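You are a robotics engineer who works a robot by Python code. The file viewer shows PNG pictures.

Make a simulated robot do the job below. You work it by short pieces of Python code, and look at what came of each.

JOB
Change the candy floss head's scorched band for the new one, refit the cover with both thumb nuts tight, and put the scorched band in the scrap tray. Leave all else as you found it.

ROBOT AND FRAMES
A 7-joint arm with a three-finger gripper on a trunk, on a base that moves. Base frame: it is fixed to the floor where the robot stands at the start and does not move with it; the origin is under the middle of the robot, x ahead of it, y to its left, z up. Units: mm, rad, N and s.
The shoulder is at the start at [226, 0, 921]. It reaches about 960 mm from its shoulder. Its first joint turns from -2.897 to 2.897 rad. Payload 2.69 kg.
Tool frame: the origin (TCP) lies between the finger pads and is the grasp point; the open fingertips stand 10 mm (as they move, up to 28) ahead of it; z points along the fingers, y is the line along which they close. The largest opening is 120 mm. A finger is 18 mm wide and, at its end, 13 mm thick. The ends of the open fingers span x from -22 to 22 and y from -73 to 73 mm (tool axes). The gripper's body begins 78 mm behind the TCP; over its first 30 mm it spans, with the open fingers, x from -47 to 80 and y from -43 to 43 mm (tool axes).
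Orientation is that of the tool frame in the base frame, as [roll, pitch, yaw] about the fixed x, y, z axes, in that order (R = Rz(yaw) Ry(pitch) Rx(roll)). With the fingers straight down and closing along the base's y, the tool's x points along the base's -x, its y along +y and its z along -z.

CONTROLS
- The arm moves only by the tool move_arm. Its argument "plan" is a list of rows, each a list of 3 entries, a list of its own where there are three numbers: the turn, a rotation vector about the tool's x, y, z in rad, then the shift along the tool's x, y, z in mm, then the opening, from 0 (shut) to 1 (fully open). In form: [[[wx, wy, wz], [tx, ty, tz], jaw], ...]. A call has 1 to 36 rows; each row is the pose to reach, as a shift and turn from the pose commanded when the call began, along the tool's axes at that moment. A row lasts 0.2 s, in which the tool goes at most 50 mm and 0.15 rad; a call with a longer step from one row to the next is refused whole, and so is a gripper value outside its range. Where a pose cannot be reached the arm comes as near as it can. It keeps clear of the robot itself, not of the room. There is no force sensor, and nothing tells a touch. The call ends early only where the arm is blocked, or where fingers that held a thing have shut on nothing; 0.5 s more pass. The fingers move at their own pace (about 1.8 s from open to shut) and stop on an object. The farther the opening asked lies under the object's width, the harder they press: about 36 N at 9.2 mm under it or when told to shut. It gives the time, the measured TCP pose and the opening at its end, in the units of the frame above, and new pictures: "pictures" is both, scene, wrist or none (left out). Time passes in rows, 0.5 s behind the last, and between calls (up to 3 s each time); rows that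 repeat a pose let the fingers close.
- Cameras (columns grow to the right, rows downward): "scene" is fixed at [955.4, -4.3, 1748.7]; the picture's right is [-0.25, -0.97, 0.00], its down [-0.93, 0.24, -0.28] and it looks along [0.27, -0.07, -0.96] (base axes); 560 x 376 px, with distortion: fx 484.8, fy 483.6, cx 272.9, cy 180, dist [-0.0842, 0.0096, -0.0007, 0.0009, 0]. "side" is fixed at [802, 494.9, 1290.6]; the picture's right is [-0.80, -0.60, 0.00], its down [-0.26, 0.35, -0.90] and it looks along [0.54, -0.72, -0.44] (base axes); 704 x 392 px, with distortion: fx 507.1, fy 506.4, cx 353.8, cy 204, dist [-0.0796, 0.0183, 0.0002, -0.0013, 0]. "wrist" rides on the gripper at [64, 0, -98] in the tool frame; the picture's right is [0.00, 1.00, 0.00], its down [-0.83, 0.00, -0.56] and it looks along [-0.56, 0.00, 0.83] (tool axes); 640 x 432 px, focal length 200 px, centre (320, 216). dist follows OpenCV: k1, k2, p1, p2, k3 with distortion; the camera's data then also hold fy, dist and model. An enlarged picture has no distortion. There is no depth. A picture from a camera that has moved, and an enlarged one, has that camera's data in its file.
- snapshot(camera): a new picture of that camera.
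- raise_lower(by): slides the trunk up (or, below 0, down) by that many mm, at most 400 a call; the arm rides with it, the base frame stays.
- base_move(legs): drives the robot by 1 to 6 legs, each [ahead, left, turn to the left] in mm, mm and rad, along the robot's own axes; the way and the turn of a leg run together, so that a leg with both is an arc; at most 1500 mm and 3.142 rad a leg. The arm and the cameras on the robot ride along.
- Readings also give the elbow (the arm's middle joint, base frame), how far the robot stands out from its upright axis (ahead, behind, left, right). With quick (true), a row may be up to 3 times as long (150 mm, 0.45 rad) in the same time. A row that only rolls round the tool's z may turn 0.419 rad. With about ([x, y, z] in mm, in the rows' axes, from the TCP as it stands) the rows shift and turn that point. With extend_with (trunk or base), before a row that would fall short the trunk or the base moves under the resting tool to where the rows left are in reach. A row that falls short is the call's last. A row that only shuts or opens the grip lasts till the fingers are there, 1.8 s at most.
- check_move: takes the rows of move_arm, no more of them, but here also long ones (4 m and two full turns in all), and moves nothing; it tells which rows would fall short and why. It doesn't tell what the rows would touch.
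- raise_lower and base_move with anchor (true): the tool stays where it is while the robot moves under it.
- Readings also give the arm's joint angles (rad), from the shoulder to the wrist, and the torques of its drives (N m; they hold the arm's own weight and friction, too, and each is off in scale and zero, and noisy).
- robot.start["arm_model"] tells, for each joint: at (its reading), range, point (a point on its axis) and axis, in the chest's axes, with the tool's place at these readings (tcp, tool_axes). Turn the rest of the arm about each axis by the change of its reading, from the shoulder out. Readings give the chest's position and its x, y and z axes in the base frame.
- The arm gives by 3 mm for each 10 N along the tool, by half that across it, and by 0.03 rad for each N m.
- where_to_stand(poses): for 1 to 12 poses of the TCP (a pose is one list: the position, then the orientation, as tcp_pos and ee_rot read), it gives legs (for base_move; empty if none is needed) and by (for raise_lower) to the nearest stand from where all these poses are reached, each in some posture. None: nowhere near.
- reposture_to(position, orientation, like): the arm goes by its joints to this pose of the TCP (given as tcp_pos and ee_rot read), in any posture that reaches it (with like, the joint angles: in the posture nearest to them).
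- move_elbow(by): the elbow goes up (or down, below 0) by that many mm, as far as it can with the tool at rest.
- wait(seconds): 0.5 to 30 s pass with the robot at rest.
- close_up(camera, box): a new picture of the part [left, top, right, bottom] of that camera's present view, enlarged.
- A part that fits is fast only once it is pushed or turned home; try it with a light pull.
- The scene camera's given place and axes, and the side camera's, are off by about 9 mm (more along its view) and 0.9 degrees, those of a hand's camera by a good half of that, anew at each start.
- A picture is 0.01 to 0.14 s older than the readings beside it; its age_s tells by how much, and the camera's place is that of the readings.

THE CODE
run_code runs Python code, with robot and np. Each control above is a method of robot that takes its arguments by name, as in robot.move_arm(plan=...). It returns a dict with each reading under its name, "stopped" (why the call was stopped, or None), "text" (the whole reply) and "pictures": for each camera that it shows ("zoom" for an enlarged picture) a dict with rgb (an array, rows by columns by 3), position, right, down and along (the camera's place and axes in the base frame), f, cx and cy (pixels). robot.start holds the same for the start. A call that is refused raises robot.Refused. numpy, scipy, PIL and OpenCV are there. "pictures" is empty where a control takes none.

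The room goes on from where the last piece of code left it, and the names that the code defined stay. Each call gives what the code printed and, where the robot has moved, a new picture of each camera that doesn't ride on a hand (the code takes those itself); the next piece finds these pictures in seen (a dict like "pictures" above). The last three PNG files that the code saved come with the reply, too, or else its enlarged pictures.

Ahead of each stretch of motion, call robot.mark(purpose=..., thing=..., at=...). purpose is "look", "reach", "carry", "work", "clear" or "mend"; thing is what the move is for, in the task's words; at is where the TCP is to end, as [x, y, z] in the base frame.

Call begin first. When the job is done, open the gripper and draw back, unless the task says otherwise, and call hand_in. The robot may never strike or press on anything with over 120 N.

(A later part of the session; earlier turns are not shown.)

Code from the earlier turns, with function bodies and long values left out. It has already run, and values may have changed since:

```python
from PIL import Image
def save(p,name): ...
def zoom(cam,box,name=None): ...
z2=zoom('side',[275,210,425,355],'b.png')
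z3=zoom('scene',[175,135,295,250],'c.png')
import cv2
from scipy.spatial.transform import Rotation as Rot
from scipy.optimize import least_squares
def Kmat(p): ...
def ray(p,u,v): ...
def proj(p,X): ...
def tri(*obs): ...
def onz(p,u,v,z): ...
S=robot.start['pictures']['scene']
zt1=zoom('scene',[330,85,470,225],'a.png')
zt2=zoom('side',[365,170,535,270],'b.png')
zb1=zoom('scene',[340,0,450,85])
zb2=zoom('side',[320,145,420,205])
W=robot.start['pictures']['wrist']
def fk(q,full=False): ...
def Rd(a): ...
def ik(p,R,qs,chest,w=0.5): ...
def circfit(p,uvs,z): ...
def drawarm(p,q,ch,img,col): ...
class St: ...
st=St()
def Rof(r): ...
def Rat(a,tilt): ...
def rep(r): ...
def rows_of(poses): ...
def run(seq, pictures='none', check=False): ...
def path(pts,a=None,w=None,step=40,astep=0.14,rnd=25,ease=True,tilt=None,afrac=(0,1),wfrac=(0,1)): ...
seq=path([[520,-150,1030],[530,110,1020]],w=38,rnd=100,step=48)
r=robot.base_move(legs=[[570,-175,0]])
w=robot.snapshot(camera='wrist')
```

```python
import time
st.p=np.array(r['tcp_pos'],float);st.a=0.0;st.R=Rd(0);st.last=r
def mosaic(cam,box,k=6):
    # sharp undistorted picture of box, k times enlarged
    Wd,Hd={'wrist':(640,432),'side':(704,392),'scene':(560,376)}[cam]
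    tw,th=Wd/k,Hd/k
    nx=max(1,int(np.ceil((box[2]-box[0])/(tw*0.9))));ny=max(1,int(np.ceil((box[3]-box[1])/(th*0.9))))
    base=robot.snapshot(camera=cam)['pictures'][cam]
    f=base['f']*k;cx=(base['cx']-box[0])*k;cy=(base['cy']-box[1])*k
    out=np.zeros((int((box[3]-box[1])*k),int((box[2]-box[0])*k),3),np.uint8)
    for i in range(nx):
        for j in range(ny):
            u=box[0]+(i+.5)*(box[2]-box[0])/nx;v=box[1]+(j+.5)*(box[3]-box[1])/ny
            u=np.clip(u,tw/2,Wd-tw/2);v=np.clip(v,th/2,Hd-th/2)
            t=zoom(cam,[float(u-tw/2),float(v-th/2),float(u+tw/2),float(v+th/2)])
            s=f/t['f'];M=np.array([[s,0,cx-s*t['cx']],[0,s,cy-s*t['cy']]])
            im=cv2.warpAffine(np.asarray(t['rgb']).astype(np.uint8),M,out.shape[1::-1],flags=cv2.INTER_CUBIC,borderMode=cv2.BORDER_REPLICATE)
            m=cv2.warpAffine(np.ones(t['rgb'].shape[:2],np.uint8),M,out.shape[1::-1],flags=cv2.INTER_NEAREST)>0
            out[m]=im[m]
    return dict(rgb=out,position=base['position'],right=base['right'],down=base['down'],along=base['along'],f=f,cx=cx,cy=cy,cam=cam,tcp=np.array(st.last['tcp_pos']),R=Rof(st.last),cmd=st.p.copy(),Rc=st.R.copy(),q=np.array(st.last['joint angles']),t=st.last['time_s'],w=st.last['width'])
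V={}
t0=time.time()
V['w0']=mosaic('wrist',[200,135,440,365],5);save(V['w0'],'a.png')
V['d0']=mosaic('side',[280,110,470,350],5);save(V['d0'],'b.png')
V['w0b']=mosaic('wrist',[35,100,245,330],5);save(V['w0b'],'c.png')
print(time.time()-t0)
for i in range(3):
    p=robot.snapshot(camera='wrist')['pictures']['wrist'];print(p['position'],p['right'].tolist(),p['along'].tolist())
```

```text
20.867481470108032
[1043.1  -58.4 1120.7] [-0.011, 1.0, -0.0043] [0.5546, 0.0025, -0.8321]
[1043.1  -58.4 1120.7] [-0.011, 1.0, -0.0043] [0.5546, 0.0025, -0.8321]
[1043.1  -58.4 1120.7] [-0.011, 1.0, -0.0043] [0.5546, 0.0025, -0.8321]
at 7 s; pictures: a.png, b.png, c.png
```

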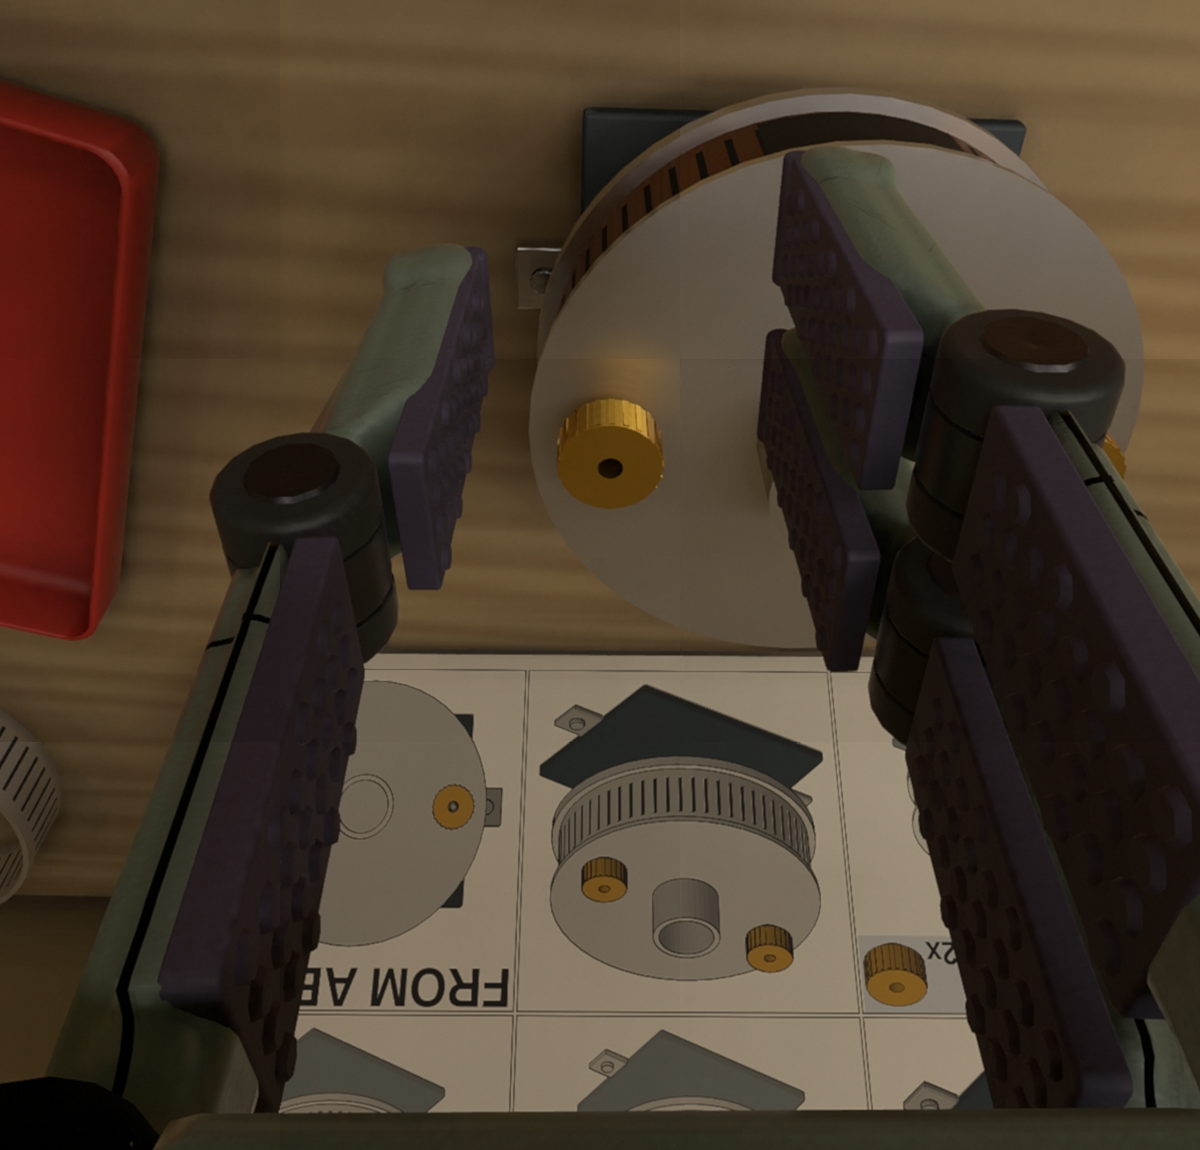

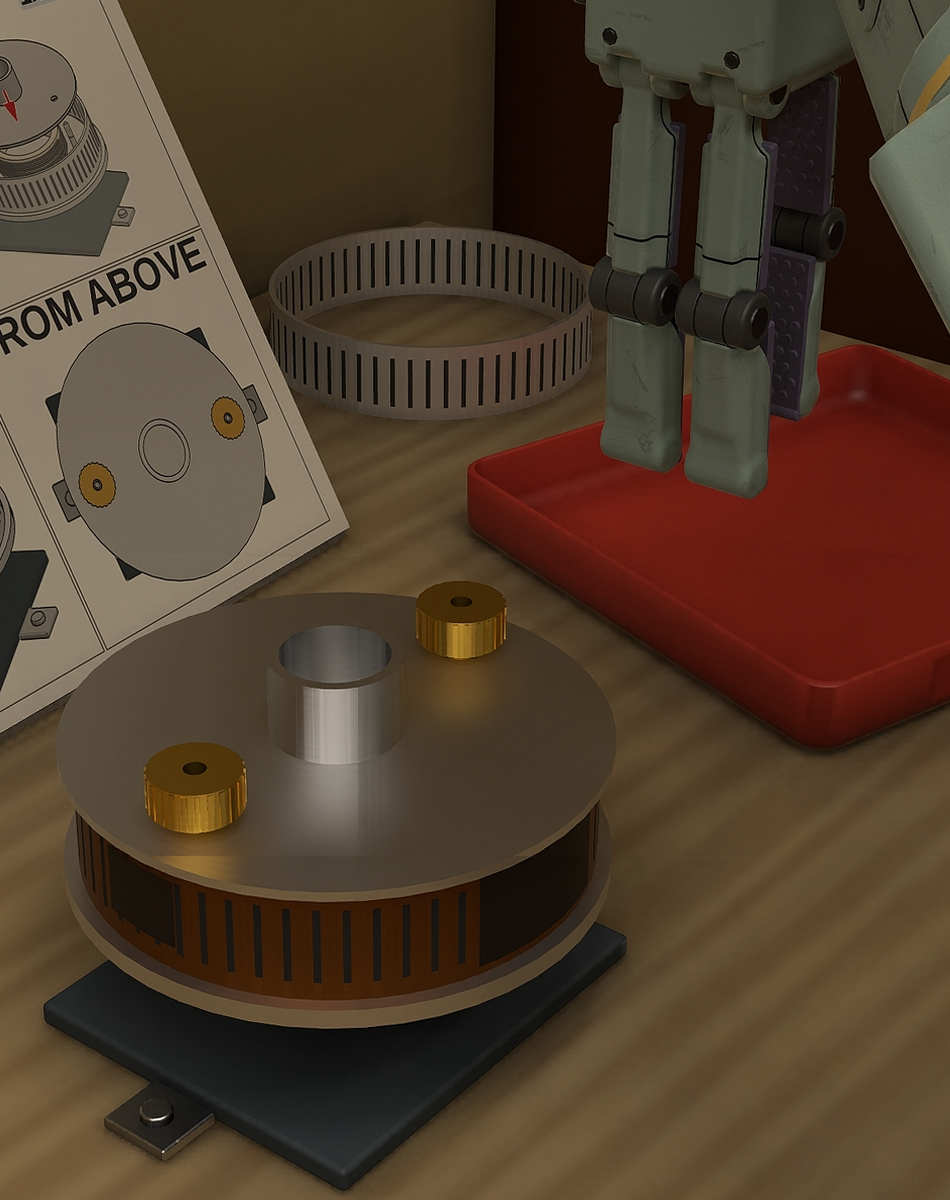

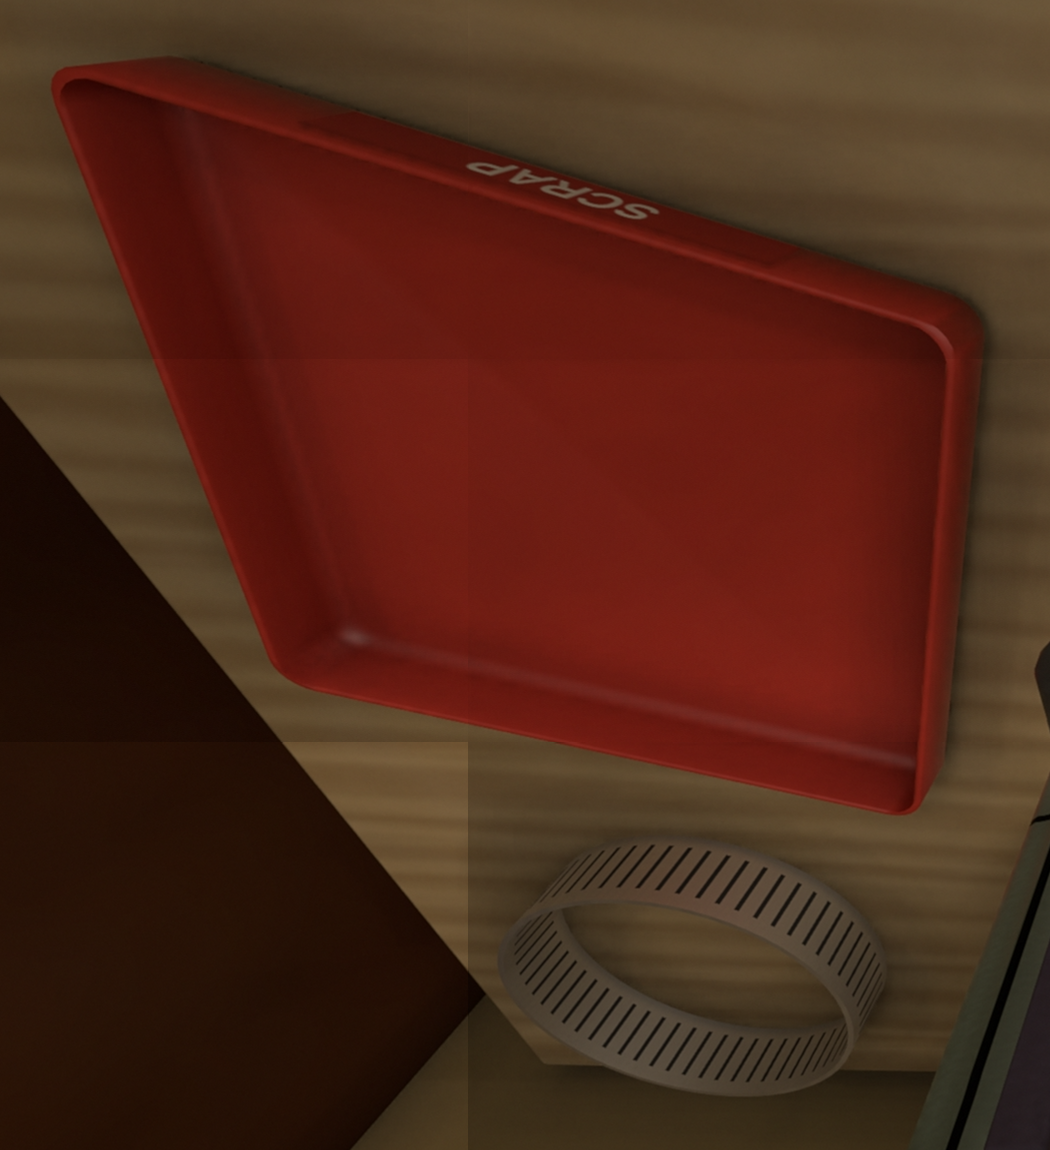

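```python
robot.mark(purpose='reach',thing='left thumb nut',at=[1190,65,940])
r=run(path([[1185,57,1005],[1190,65,978]],rnd=20))
V['w1']=mosaic('wrist',[200,90,440,365],5);save(V['w1'],'a.png')
V['d1']=mosaic('side',[225,130,415,350],5);save(V['d1'],'b.png')
```

```text
t 8.5 tcp [1188.4   64.8  978. ] err [-1.6 -0.2  0. ] rot err [-0.0036, 0.002, 0.0036] w 38.0 stopped None
   q [-1.436  1.902  1.091  1.658  1.159  1.99   2.749] tau [ -0.34  18.39 -14.18  -2.59   0.07  -0.14   0.18] elbow [877.0, 158.8, 1052.8] chest [702.7, -172.8, 920.1]
at 8 s; pictures: scene, side, a.png, b.png
```

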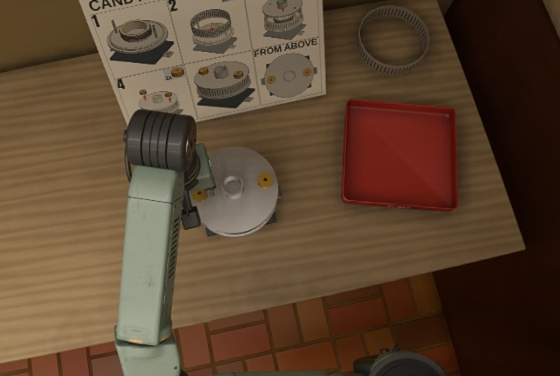

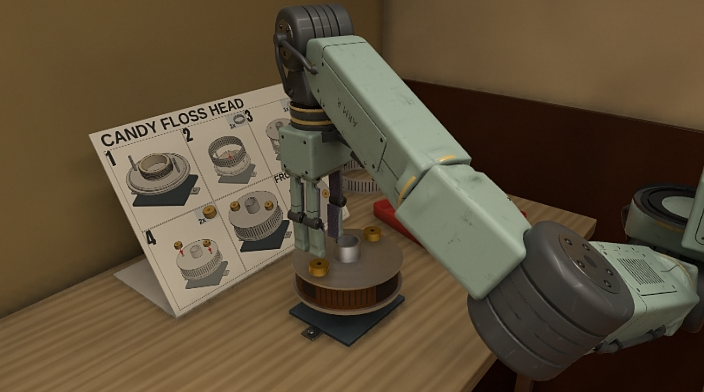

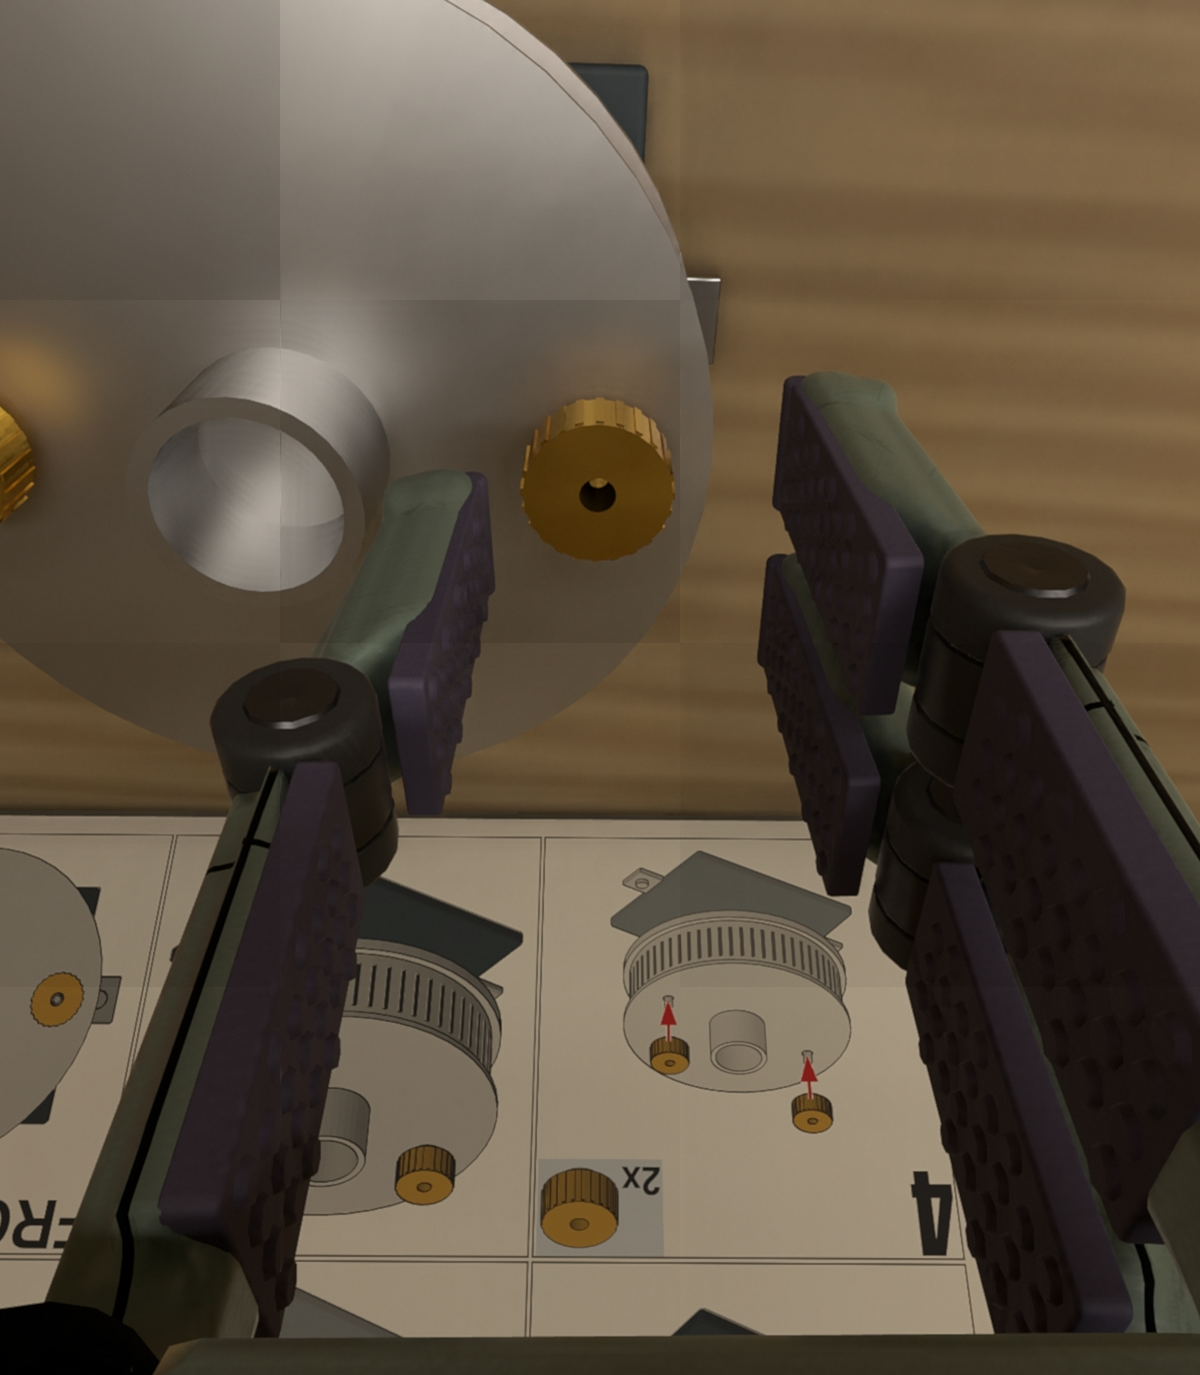

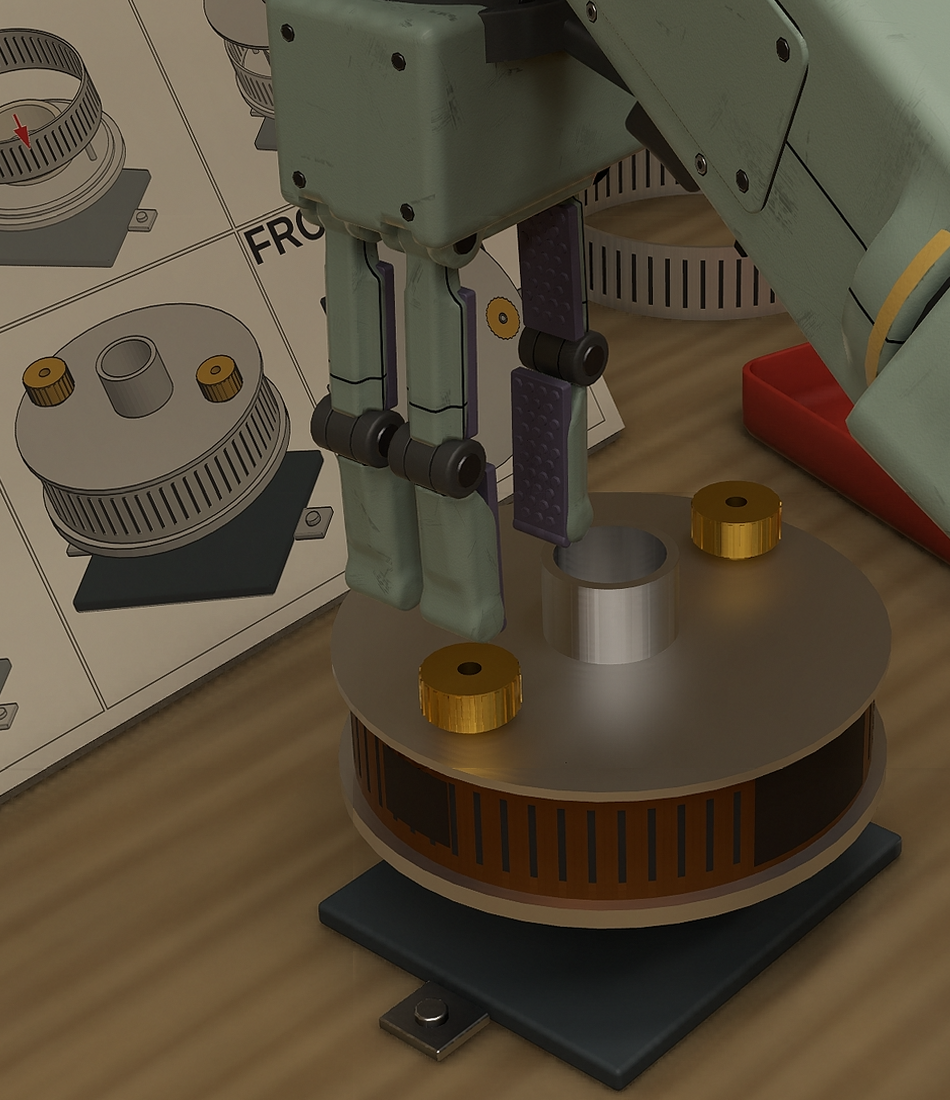

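```python
V['s1']=mosaic('scene',[150,30,335,245],5);save(V['s1'],'a.png')
V['w1b']=mosaic('wrist',[60,50,280,330],4);save(V['w1b'],'b.png')
```

```text
at 8 s; pictures: a.png, b.png
```

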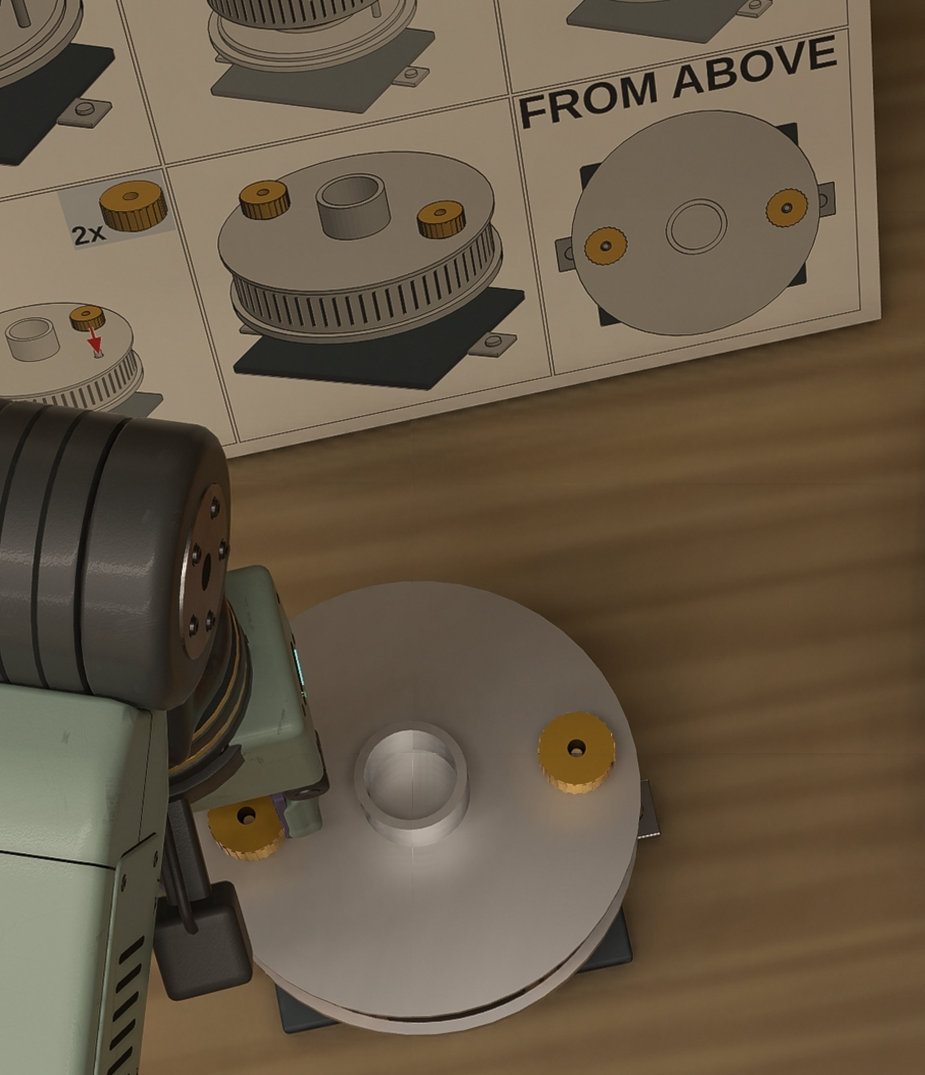

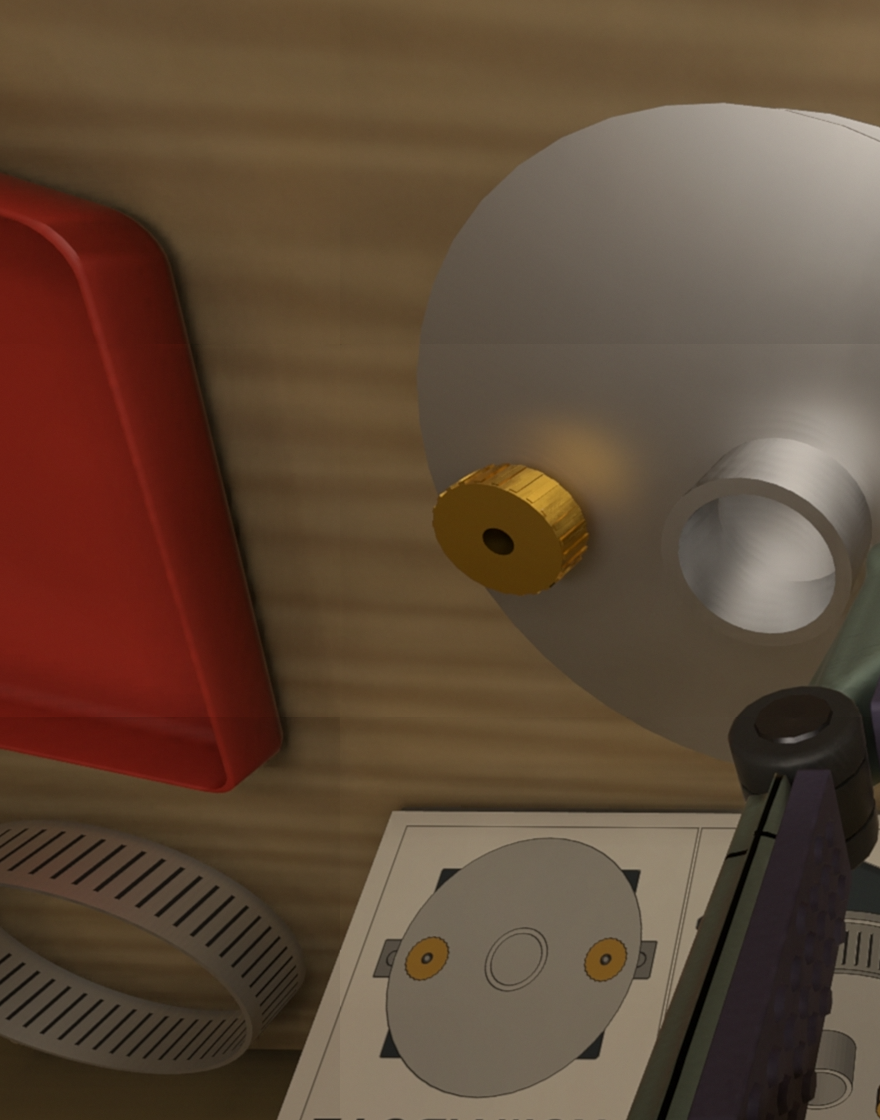

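```python
for nm,p,cam in [('zt1',zt1,'scene'),('zt2',zt2,'side'),('z3',z3,'scene'),('z2',z2,'side'),('zb1',zb1,'scene'),('zb2',zb2,'side')]:
    V[nm]=dict(p,cam=cam,t=None)
OW={ # world points
'nutR':[('w0',610,468),('d0',461,602),('d1',736,502),('s1',576.5,748),('w1b',498,541.5)],
'nutL':[('w1',597.5,495),('d1',469.5,668),('s1',246.5,816)],
'neck':[('w1',246,506),('d1',610,553.5),('s1',411,775)],
'faL':[('w0',453,806),('w1',57,999),('d0',97,485),('s1',605.5,246),('w1b',605.5,959)],
'faR':[('d0',228,418),('s1',786.5,208),('w1b',427,958)],
'p5a':[('w0',769,958),('w1',424,1187),('d1',44,372),('s1',263,192)],
'p5b':[('w0',604,888),('d1',216,370),('s1',441,212)],
'x2':[('w0',896,987),('w1',579,1224),('s1',130,195.5)],
'g1':[('w0',861,1015),('w1',530,1259),('s1',163,166)],
'g2':[('w0',516,1013),('d1',234,229),('s1',510,96)],
'T1':[('w0',829,672),('w1',543,838),('d1',105,709),('s1',237,442)],
'T2':[('w0',527,671),('w1',175,835),('d0',105,650),('s1',553,376),('w1b',700,828)],
'T3':[('d0',329,520),('s1',860,310),('w1b',406,826)],
'pl1':[('w0',1024,122),('w1',647,67),('d1',620,1075),('s1',283,1029)],
'pl2':[('w0',584,110),('d1',901,838),('s1',633,958)],
'tr1':[('zt1',137,43),('zt2',55,127),('w0b',912,811)],
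'tr2':[('zt1',427,64),('zt2',357,37),('w0b',281,677)],
'tr3':[('zt1',432,329),('zt2',648,169),('w0b',58,74)],
'tr4':[('zt1',129,306),('zt2',322,298),('w0b',944,329)],
}
SIG={'pl1':4,'pl2':4,'tr1':6,'tr2':6,'tr3':6,'tr4':6,'neck':2.5}
OT={ # free tool points
'sc1':[('d1',299,179),('d0',609,36)],'sc2':[('d1',407,213),('d0',732,60)],
'k1':[('d1',594,358),('d0',835,234),('w1',290,696)],'k2':[('d1',468,469),('d0',758,321),('w1',1037,567)]}
# pad corners: (view,u,v, finger centre x, side of finger, y sign, top?)
OP=[('w1',487,476,0,1,-1,0),('w1',495,585,0,-1,-1,0),('w1',427,680,0,1,-1,1),('w1',441,812,0,-1,-1,1),
('w1',785,380,1,1,1,0),('w1',774,503,1,-1,1,0),('w1',886,560,1,1,1,1),('w1',862,710,1,-1,1,1),
('w1',767,558,-1,1,1,0),('w1',758,660,-1,-1,1,0),('w1',848,778,-1,1,1,1),('w1',830,892,-1,-1,1,1),
('d1',512,370,0,-1,-1,1),('d1',562,387,0,1,-1,1),('d1',514,530,0,-1,-1,0),('d1',565,546,0,1,-1,0),('d0',797,419,0,1,-1,0)]
th=np.arctan2(.5555,.8316)
Cn=np.array([[0,1,0],[-np.cos(th),0,-np.sin(th)],[-np.sin(th),0,np.cos(th)]]).T;cn=np.array([64,0,-98.])
def rv(x): return cv2.Rodrigues(np.asarray(x,float))[0]
CAL={}
def toolpose(v,P):
    d=P.get(('pose',v['t']),np.zeros(6))
    return v['tcp']+d[:3],rv(d[3:]*1e-3)@v['R']
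def camof(v,P=None):
    P=CAL if P is None else P
    d=P[v['cam']]
    if v['cam']=='wrist':
        p,R=toolpose(v,P);C=R@rv(d[3:]*1e-3)@Cn;o=p+R@(cn+d[:3])
    else:
        C=rv(d[3:]*1e-3)@np.array([v['right'],v['down'],v['along']]).T;o=v['position']+d[:3]
    return dict(position=o,right=C[:,0],down=C[:,1],along=C[:,2],f=v['f']*(1+P['f'+v['cam']][0]*1e-3),cx=v['cx'],cy=v['cy'],rgb=v['rgb'])
EXTRA=[]
def resid(P,verbose=False):
    out=[];cams={}
    def c(n):
        if n not in cams: cams[n]=camof(V[n],P)
        return cams[n]
    for k,obs in OW.items():
        e=[proj(c(n),P[k])[0]-(u,v) for n,u,v in obs];out+=[x/SIG.get(k,1.2) for x in e]
        if verbose: print(k,P[k],np.round(e,1).tolist())
    for k,obs in OT.items():
        e=[]
        for n,u,v in obs:
            p,R=toolpose(V[n],P);e.append(proj(c(n),p+R@P[k])[0]-(u,v))
        out+=[x/1.5 for x in e]
        if verbose: print(k,P[k],np.round(e,1).tolist())
    hw,sp,hy,zt,L,hy2=P['pad'];e=[]
    for n,u,v,fc,sd,ys,top in OP:
        p,R=toolpose(V[n],P);e.append(proj(c(n),p+R@np.array([fc*sp+sd*hw,ys*(hy+top*hy2),zt-top*L]))[0]-(u,v))
    out+=[x/2.5 for x in e]
    if verbose: print('pad',P['pad'],np.round(e,1).tolist())
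    out.append((P['pad']-[8.7,13,19,27,38,0])/[.5,.5,.5,1.5,10,.5])
    out.append([(P['sc1'][1]-P['sc2'][1])/.2,(P['sc1'][2]-P['sc2'][2])/.2,(P['nutL'][2]-P['nutR'][2])/.2])
    out.append(P['wrist']/[3,3,3,8,8,8]);out.append(P['side']/[9,9,9,12,12,12]);out.append(P['scene']/[9,9,9,12,12,12])
    for k in ('wrist','side','scene'): out.append(P['f'+k]/4)
    for k in P:
        if isinstance(k,tuple): out.append(P[k]/[.6,.6,.6,2.5,2.5,2.5])
    for fn in EXTRA: out.append(fn(P,c,verbose))
    return np.concatenate(out)
def solve(verbose=True):
    for k in ('wrist','side','scene'): CAL.setdefault(k,np.zeros(6));CAL.setdefault('f'+k,np.zeros(1))
    CAL.setdefault('pad',np.array([8.7,13,19,27,38,0.]))
    for k,obs in list(OW.items())+list(OT.items()):
        for n,_,_ in obs:
            if V[n]['t'] is not None and (V[n]['cam']=='wrist' or k in OT): CAL.setdefault(('pose',V[n]['t']),np.zeros(6))
    for k,obs in OW.items():
        if k not in CAL: CAL[k]=tri(*[(camof(V[n]),u,v) for n,u,v in obs])[0]
    for k in OT: CAL.setdefault(k,np.array([0,20.,-40]))
    keys=list(CAL);sz=np.cumsum([0]+[len(CAL[k]) for k in keys])
    un=lambda x:{k:x[sz[i]:sz[i+1]] for i,k in enumerate(keys)}
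    s=least_squares(lambda x:resid(un(x)),np.concatenate([CAL[k] for k in keys]),loss='soft_l1',f_scale=2,max_nfev=40)
    CAL.update(un(s.x));sd=un(np.sqrt(np.diag(np.linalg.pinv(s.jac.T@s.jac))))
    if verbose: resid(CAL,True)
    for k in keys:
        if isinstance(k,tuple) or k in('wrist','side','scene','fwrist','fside','fscene','nutL','nutR','neck','pad'): print(k,CAL[k],'+-',sd[k])
solve()
```

```text
nutR [1197.577  -58.915  914.515] [[0.1, -0.5], [0.2, -0.4], [0.2, -0.4], [0.6, -0.2], [0.7, 0.1]]
nutL [1201.348   59.648  914.512] [[-0.2, -0.2], [0.1, -0.0], [-0.6, -0.4]]
neck [1199.235    0.202  923.165] [[0.3, 0.8], [1.0, 0.4], [0.1, 0.5]]
faL [1410.109 -122.317  866.023] [[0.4, 0.3], [-0.2, -0.2], [-0.2, 0.2], [0.2, 0.0], [-0.1, 0.1]]
faR [1408.929 -196.547  866.39 ] [[-0.6, 0.3], [0.1, 0.3], [-0.5, 0.2]]
p5a [1439.191    4.491  912.863] [[0.2, -0.3], [-0.2, -0.1], [-0.0, -0.3], [-0.2, -0.1]]
p5b [1426.113  -60.262  892.028] [[-0.5, 0.0], [-0.2, -0.1], [-0.3, 0.3]]
x2 [1444.68    52.887  921.254] [[-0.0, -0.0], [0.1, 0.1], [0.1, 0.0]]
g1 [1449.053   38.139  929.319] [[-0.2, -0.3], [0.1, 0.3], [-0.0, 0.1]]
g2 [1446.974  -93.864  929.65 ] [[-0.3, 0.4], [0.4, 0.5], [-0.5, -0.1]]
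T1 [1384.214   39.072  817.757] [[-0.2, 0.4], [0.6, -0.3], [-0.2, -0.2], [0.7, 0.2]]
T2 [1382.361  -93.244  818.001] [[0.8, -0.7], [-0.1, -0.0], [0.3, -0.2], [0.0, -0.7], [-0.1, -0.0]]
T3 [1380.476 -224.325  818.484] [[0.1, 0.1], [-0.1, -0.0], [-0.0, 0.1]]
pl1 [1142.6    70.82  811.82] [[1.4, 3.5], [-0.8, 0.2], [0.0, 0.9], [1.9, 3.4]]
pl2 [1138.322  -66.138  811.785] [[0.6, 2.3], [1.6, 0.6], [0.1, 0.8]]
tr1 [1337.674 -263.547  841.254] [[0.6, 4.9], [1.0, 0.2], [0.7, 2.9]]
tr2 [1271.693 -474.437  837.361] [[-2.9, 2.6], [1.0, -1.1], [-0.2, 1.0]]
tr3 [1075.928 -407.103  836.872] [[-3.5, -0.0], [-2.0, 1.2], [-1.2, -0.3]]
tr4 [1143.648 -200.57   836.7  ] [[-0.1, 1.3], [6.9, 0.3], [1.9, 3.6]]
sc1 [-17.297  41.137 -92.039] [[-0.1, 0.3], [0.3, 0.2]]
sc2 [ 16.393  41.162 -92.006] [[0.4, -0.7], [-0.2, 0.2]]
k1 [  9.927 -32.575 -24.716] [[0.4, 0.7], [0.3, -0.1], [0.1, 0.3]]
k2 [ 22.961  32.296 -24.758] [[-0.1, 0.5], [0.5, -0.2], [0.0, 0.2]]
pad [ 8.526 12.894 19.346 25.231 45.746  1.644] [[-0.5, -0.3], [-0.2, 0.2], [-1.5, 0.2], [1.3, -0.8], [0.9, -0.3], [-0.3, -1.3], [0.8, -0.9], [-1.9, 1.4], [1.1, -0.1], [0.2, -3.0], [0.3, 0.6], [-1.7, 0.8], [-0.9, 0.8], [0.3, 1.1], [-1.0, -3.1], [-2.3, -0.1], [-2.4, -0.0]]
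wrist [ 1.159 -4.264  0.89  -3.444  1.261  6.344] +- [0.737 0.375 1.703 2.705 4.072 3.053]
fwrist [-0.868] +- [3.341]
side [ 6.455 -3.607 -3.706  4.519 -5.513  5.262] +- [3.153 3.347 3.341 3.183 4.223 3.681]
fside [1.06] +- [3.773]
scene [11.519 -3.604 -8.615 -7.644  4.231  7.703] +- [4.331 3.802 5.318 4.405 5.181 3.487]
fscene [1.52] +- [3.9]
pad [ 8.526 12.894 19.346 25.231 45.746  1.644] +- [0.118 0.16  0.203 1.603 0.466 0.193]
('pose', 6.7) [ 0.044  0.308 -0.112  1.019  0.366  0.015] +- [0.52  0.568 0.504 2.025 1.842 1.883]
('pose', 8.5) [-0.211 -0.191  0.353 -1.379 -1.097 -0.657] +- [0.53  0.551 0.524 2.022 1.868 1.924]
nutR [1197.577  -58.915  914.515] +- [0.775 0.705 1.841]
nutL [1201.348   59.648  914.512] +- [0.751 0.613 1.841]
neck [1199.235    0.202  923.165] +- [0.946 0.79  2.091]
at 8 s; pictures: none, as the robot has not moved
```

```python
EXTRA.append(lambda P,c,vb:np.array([(P['pad'][3]-27.3)/.5]))
solve(False)
C=lambda n:camof(V[n])
def circ(c,r,n=90):
    t=np.linspace(0,2*np.pi,n,endpoint=False);return np.c_[c[0]+r*np.cos(t),c[1]+r*np.sin(t),np.full(n,c[2])]
def over(p,curves,name,crop=None,k=1,gain=1.3):
    im=np.clip(np.asarray(p['rgb'])*gain,0,255).astype(np.uint8);x0=y0=0
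    if crop: x0,y0=crop[:2];im=im[crop[1]:crop[3],crop[0]:crop[2]]
    im=cv2.resize(im,None,fx=k,fy=k,interpolation=cv2.INTER_CUBIC)
    cols=[(0,255,0),(255,0,255),(0,255,255),(255,255,0),(255,60,60),(80,120,255)]
    for i,X in enumerate(curves):
        for u,v in proj(p,X): cv2.circle(im,(int(round((u-x0+.5)*k-.5)),int(round((v-y0+.5)*k-.5))),1,cols[i%6],-1)
    Image.fromarray(im).save(name)
NL,NR=CAL['nutL'].copy(),CAL['nutR'].copy();H=(NL+NR)/2;zn=H[2];Z=np.array([0,0,1.])
print(circfit(C('w1'),[(523,490),(597,424),(672,490),(597,560)],zn))
cs=[circ(NL,13.5,30),circ(NL-12*Z,13.5,30),circ(H-12*Z,81),circ(CAL['neck'],20,40),circ(H-12*Z,20,40),circ(H-50*Z,75.5),circ(H-53*Z,81)]
over(C('d1'),cs,'a.png',[310,460,920,950],2)
over(C('s1'),cs,'b.png',[180,560,680,1050],2)
print(tri((C('d1'),620,1090),(C('s1'),284,1033)), tri((C('d1'),441,1050),(C('w1'),720,279)))
```

```text
wrist [ 1.351 -4.282  2.111 -3.156  2.619  6.034] +- [0.733 0.374 1.085 2.688 4.028 3.043]
fwrist [0.307] +- [3.315]
side [ 3.532 -1.461 -1.664  6.698 -3.187  7.625] +- [3.114 3.295 3.162 3.164 4.157 3.662]
fside [0.045] +- [3.715]
scene [  9.708  -1.92   -4.058 -10.078   3.884   8.175] +- [4.295 3.778 5.085 4.35  5.081 3.468]
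fscene [1.311] +- [3.836]
pad [ 8.555 12.931 19.414 27.204 46.031  1.65 ] +- [0.118 0.159 0.202 0.472 0.462 0.194]
('pose', 6.7) [-0.161 -0.115  0.022  0.314  0.469 -0.65 ] +- [0.522 0.545 0.497 1.973 1.835 1.886]
('pose', 8.5) [ 0.107  0.13   0.003 -0.654 -0.882  0.166] +- [0.523 0.543 0.501 1.96  1.855 1.912]
nutR [1198.266  -59.516  911.387] +- [0.775 0.692 1.002]
nutL [1201.958   59.975  911.403] +- [0.75  0.608 1.002]
neck [1199.877    0.076  920.162] +- [0.95  0.79  1.422]
(array([1201.977,   60.004,   13.357]), np.float64(0.02577386546733962))
(array([1142.895,   71.612,  803.112]), [0.59, 0.59]) (array([1190.74 ,   91.464,  805.811]), [0.42, 0.42])
at 8 s; pictures: a.png, b.png
```

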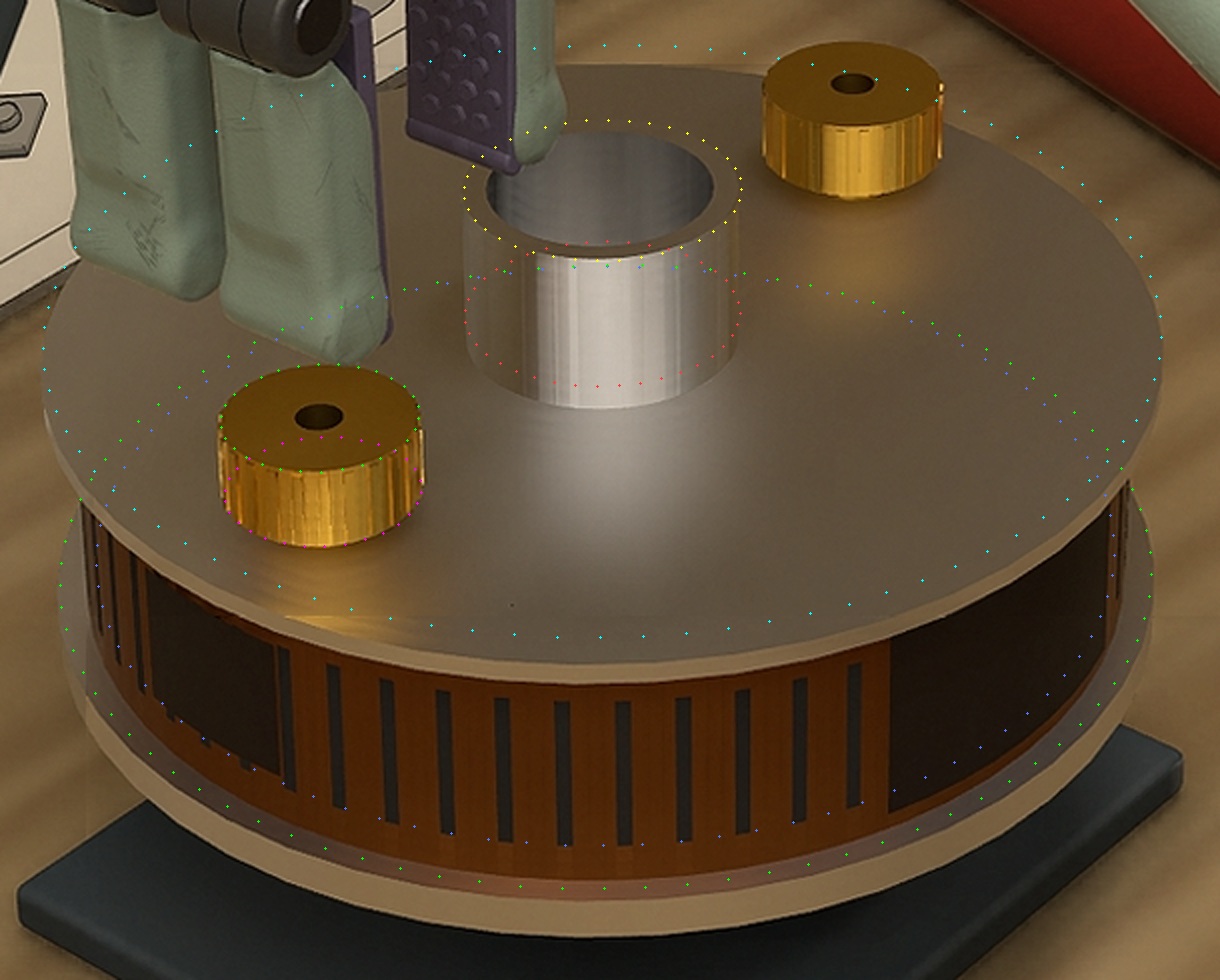

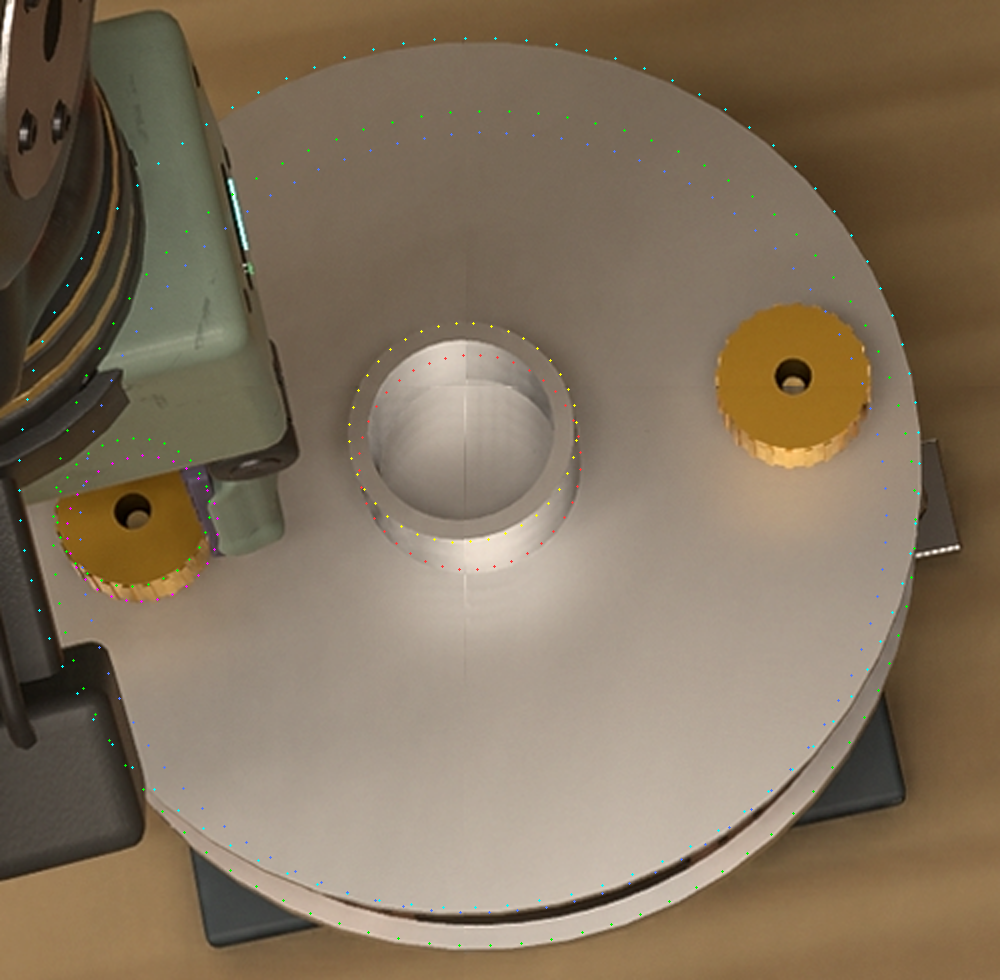

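```python
robot.mark(purpose='reach',thing='left thumb nut',at=[1202,60,928])
r=run(path([[1202.8,60,958],[1202.8,60,927.5]],a=-0.12,w=35,rnd=10,step=14))
V['w2']=mosaic('wrist',[240,140,410,265],6);save(V['w2'],'a.png')
V['d2']=mosaic('side',[285,195,390,305],6);save(V['d2'],'b.png')
over(C('w2'),[circ(NL,13.4,30),circ(NL,3,12)],'c.png')
```

```text
t 9.8 tcp [1201.2   60.5  925.4] err [-1.6  0.5 -2.1] rot err [-0.0008, -0.0019, 0.0024] w 35.3 stopped None
   q [-1.449  1.878  1.194  1.735  1.187  1.871  2.862] tau [ -0.08  17.65 -14.34  -3.72  -0.05   0.08   0.24] elbow [874.8, 159.2, 1041.3] chest [702.8, -172.8, 920.0]
at 10 s; pictures: scene, side, a.png, b.png, c.png
```

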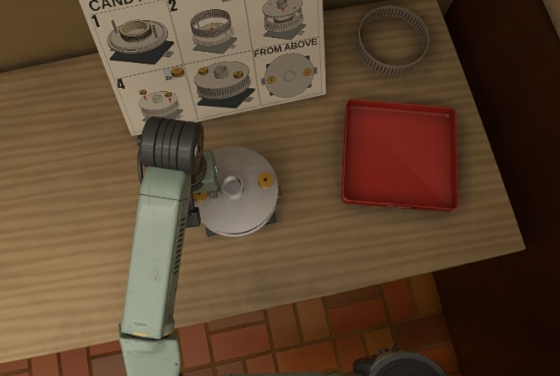

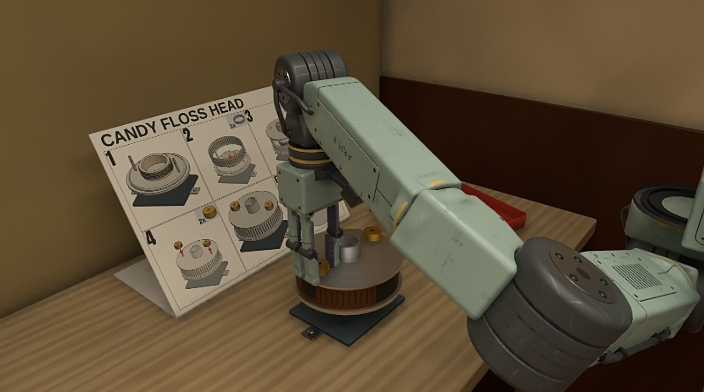

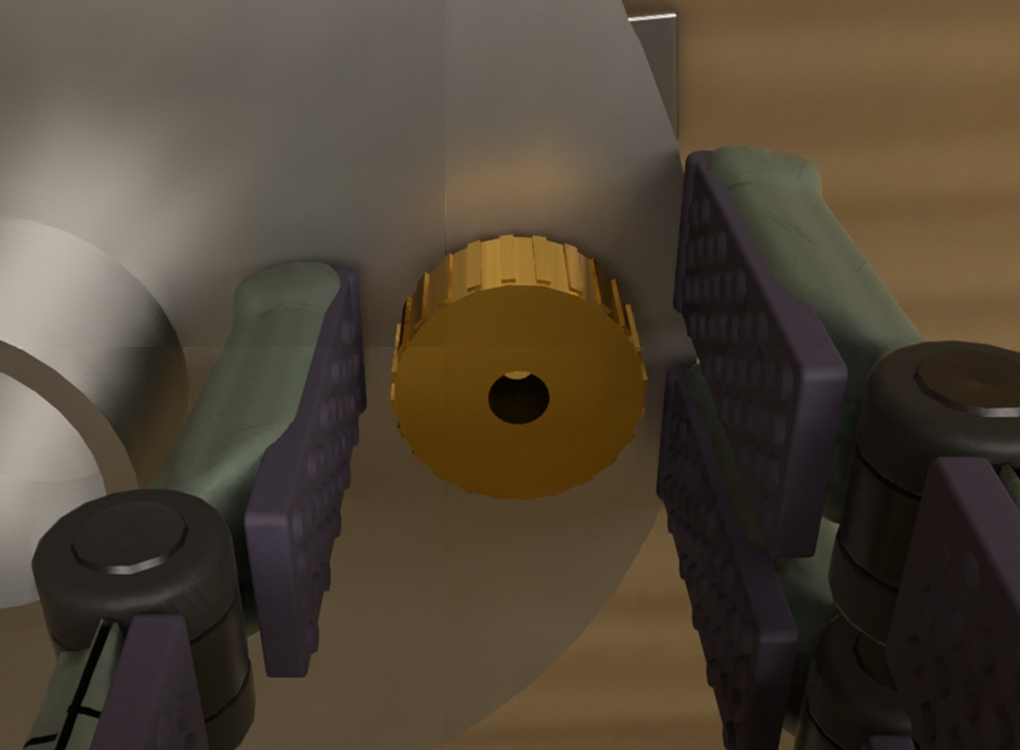

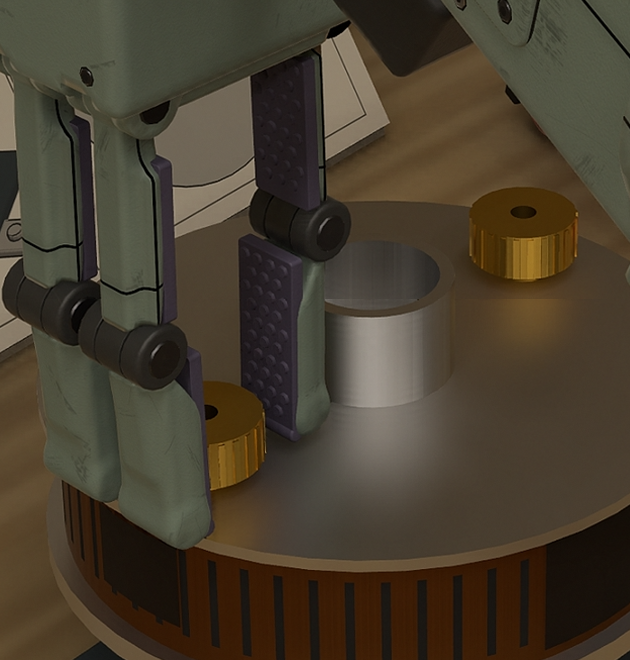

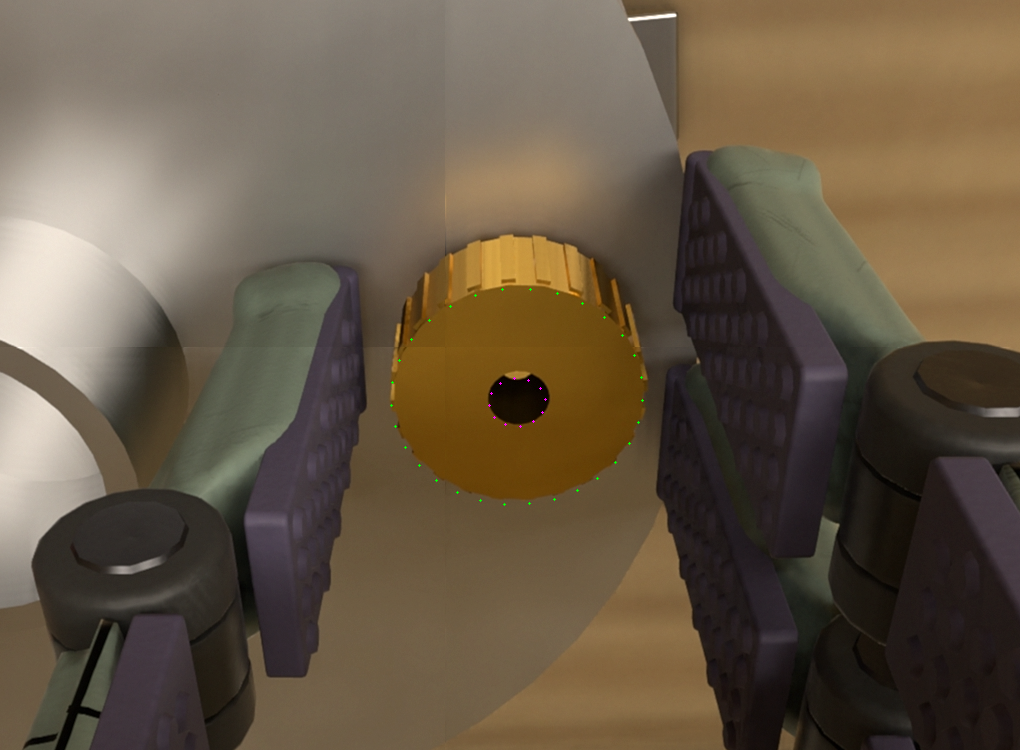

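```python
OW['nutL'].append(('w2',518.5,398));OW['nutR'].append(('d2',523,212))
OT['sc2'].append(('d2',86,76))
solve(False)
def intool(n,X):
    p,R=toolpose(V[n],CAL);return R.T@(X-p)
NL,NR=CAL['nutL'].copy(),CAL['nutR'].copy();print('nut in tool',intool('w2',NL))
st.p=st.p+[-1.2,0.1,-0.9]
pL=np.array([NL[0],NL[1],927.0]);print(st.p,pL)
def turn(p,a1,w,dz=0,stp=0.38):
    n=int(np.ceil(abs(a1-st.a)/stp));return [(p+Z*dz*(i+1)/n,st.a+(a1-st.a)*(i+1)/n,w) for i in range(n)]
robot.mark(purpose='work',thing='left thumb nut',at=pL.tolist())
r=run([(pL,st.a,35),(pL,st.a,15)])
V['w3']=mosaic('wrist',[278,165,373,229],6);save(V['w3'],'a.png')
r=run([(pL,st.a+0.15,15)]+turn(pL,2.2,15,dz=0.4))
V['w4']=mosaic('wrist',[278,165,373,229],6)
Image.fromarray(np.hstack([V['w3']['rgb'],V['w4']['rgb']])).save('a.png')
V['d4']=mosaic('side',[285,195,390,305],6);save(V['d4'],'b.png')
```

```text
wrist [ 1.336 -4.256  1.844 -2.863  3.652  6.112] +- [0.702 0.362 1.052 2.632 3.778 2.976]
fwrist [0.543] +- [3.282]
side [ 2.743 -0.045 -1.011  6.15  -2.132  8.025] +- [2.999 3.128 3.06  3.057 3.832 3.586]
fside [0.029] +- [3.706]
scene [  9.769  -1.421  -2.596 -10.758   4.409   8.273] +- [4.213 3.768 4.92  4.306 4.898 3.408]
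fscene [1.084] +- [3.802]
pad [ 8.56  12.937 19.438 27.215 46.156  1.643] +- [0.117 0.157 0.199 0.471 0.45  0.193]
('pose', 6.7) [-0.262 -0.21  -0.103 -0.065  0.176 -0.52 ] +- [0.519 0.539 0.496 1.954 1.794 1.876]
('pose', 8.5) [ 0.191  0.318 -0.402 -1.099 -1.165  0.399] +- [0.431 0.424 0.451 1.898 1.789 1.888]
nutR [1198.436  -59.684  910.831] +- [0.684 0.64  0.946]
nutL [1202.115   60.105  910.843] +- [0.609 0.448 0.948]
neck [1200.026    0.078  919.633] +- [0.876 0.733 1.396]
('pose', 9.8) [ 0.017 -0.095  0.55   0.772  0.844 -0.258] +- [0.467 0.435 0.545 2.435 2.371 2.472]
nut in tool [-0.911 -0.194 15.108]
[1201.6   60.1  926.6] [1202.115   60.105  927.   ]
t 10.9 tcp [1201.    58.6  928.2] err [-1.115 -1.505  1.2  ] rot err [-0.0028, -0.0017, 0.0044] w 25.6 stopped None
   q [-1.449  1.88   1.192  1.733  1.183  1.873  2.859] tau [ -0.74  17.71 -14.33  -3.04   0.24  -0.03   0.24] elbow [875.4, 161.7, 1041.9] chest [702.6, -172.8, 920.0]
t 13.0 tcp [1201.9   61.1  927.1] err [-0.215  0.995 -0.3  ] rot err [0.0005, 0.0011, 0.0126] w 25.3 stopped None
   q [-1.484  1.976  1.271  1.733  1.114  1.777  0.576] tau [  0.8   17.4  -15.04  -2.98  -0.4   -1.08   0.18] elbow [862.9, 151.2, 1073.2] chest [703.5, -171.3, 922.5]
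at 13 s; pictures: scene, side, a.png, b.png
```

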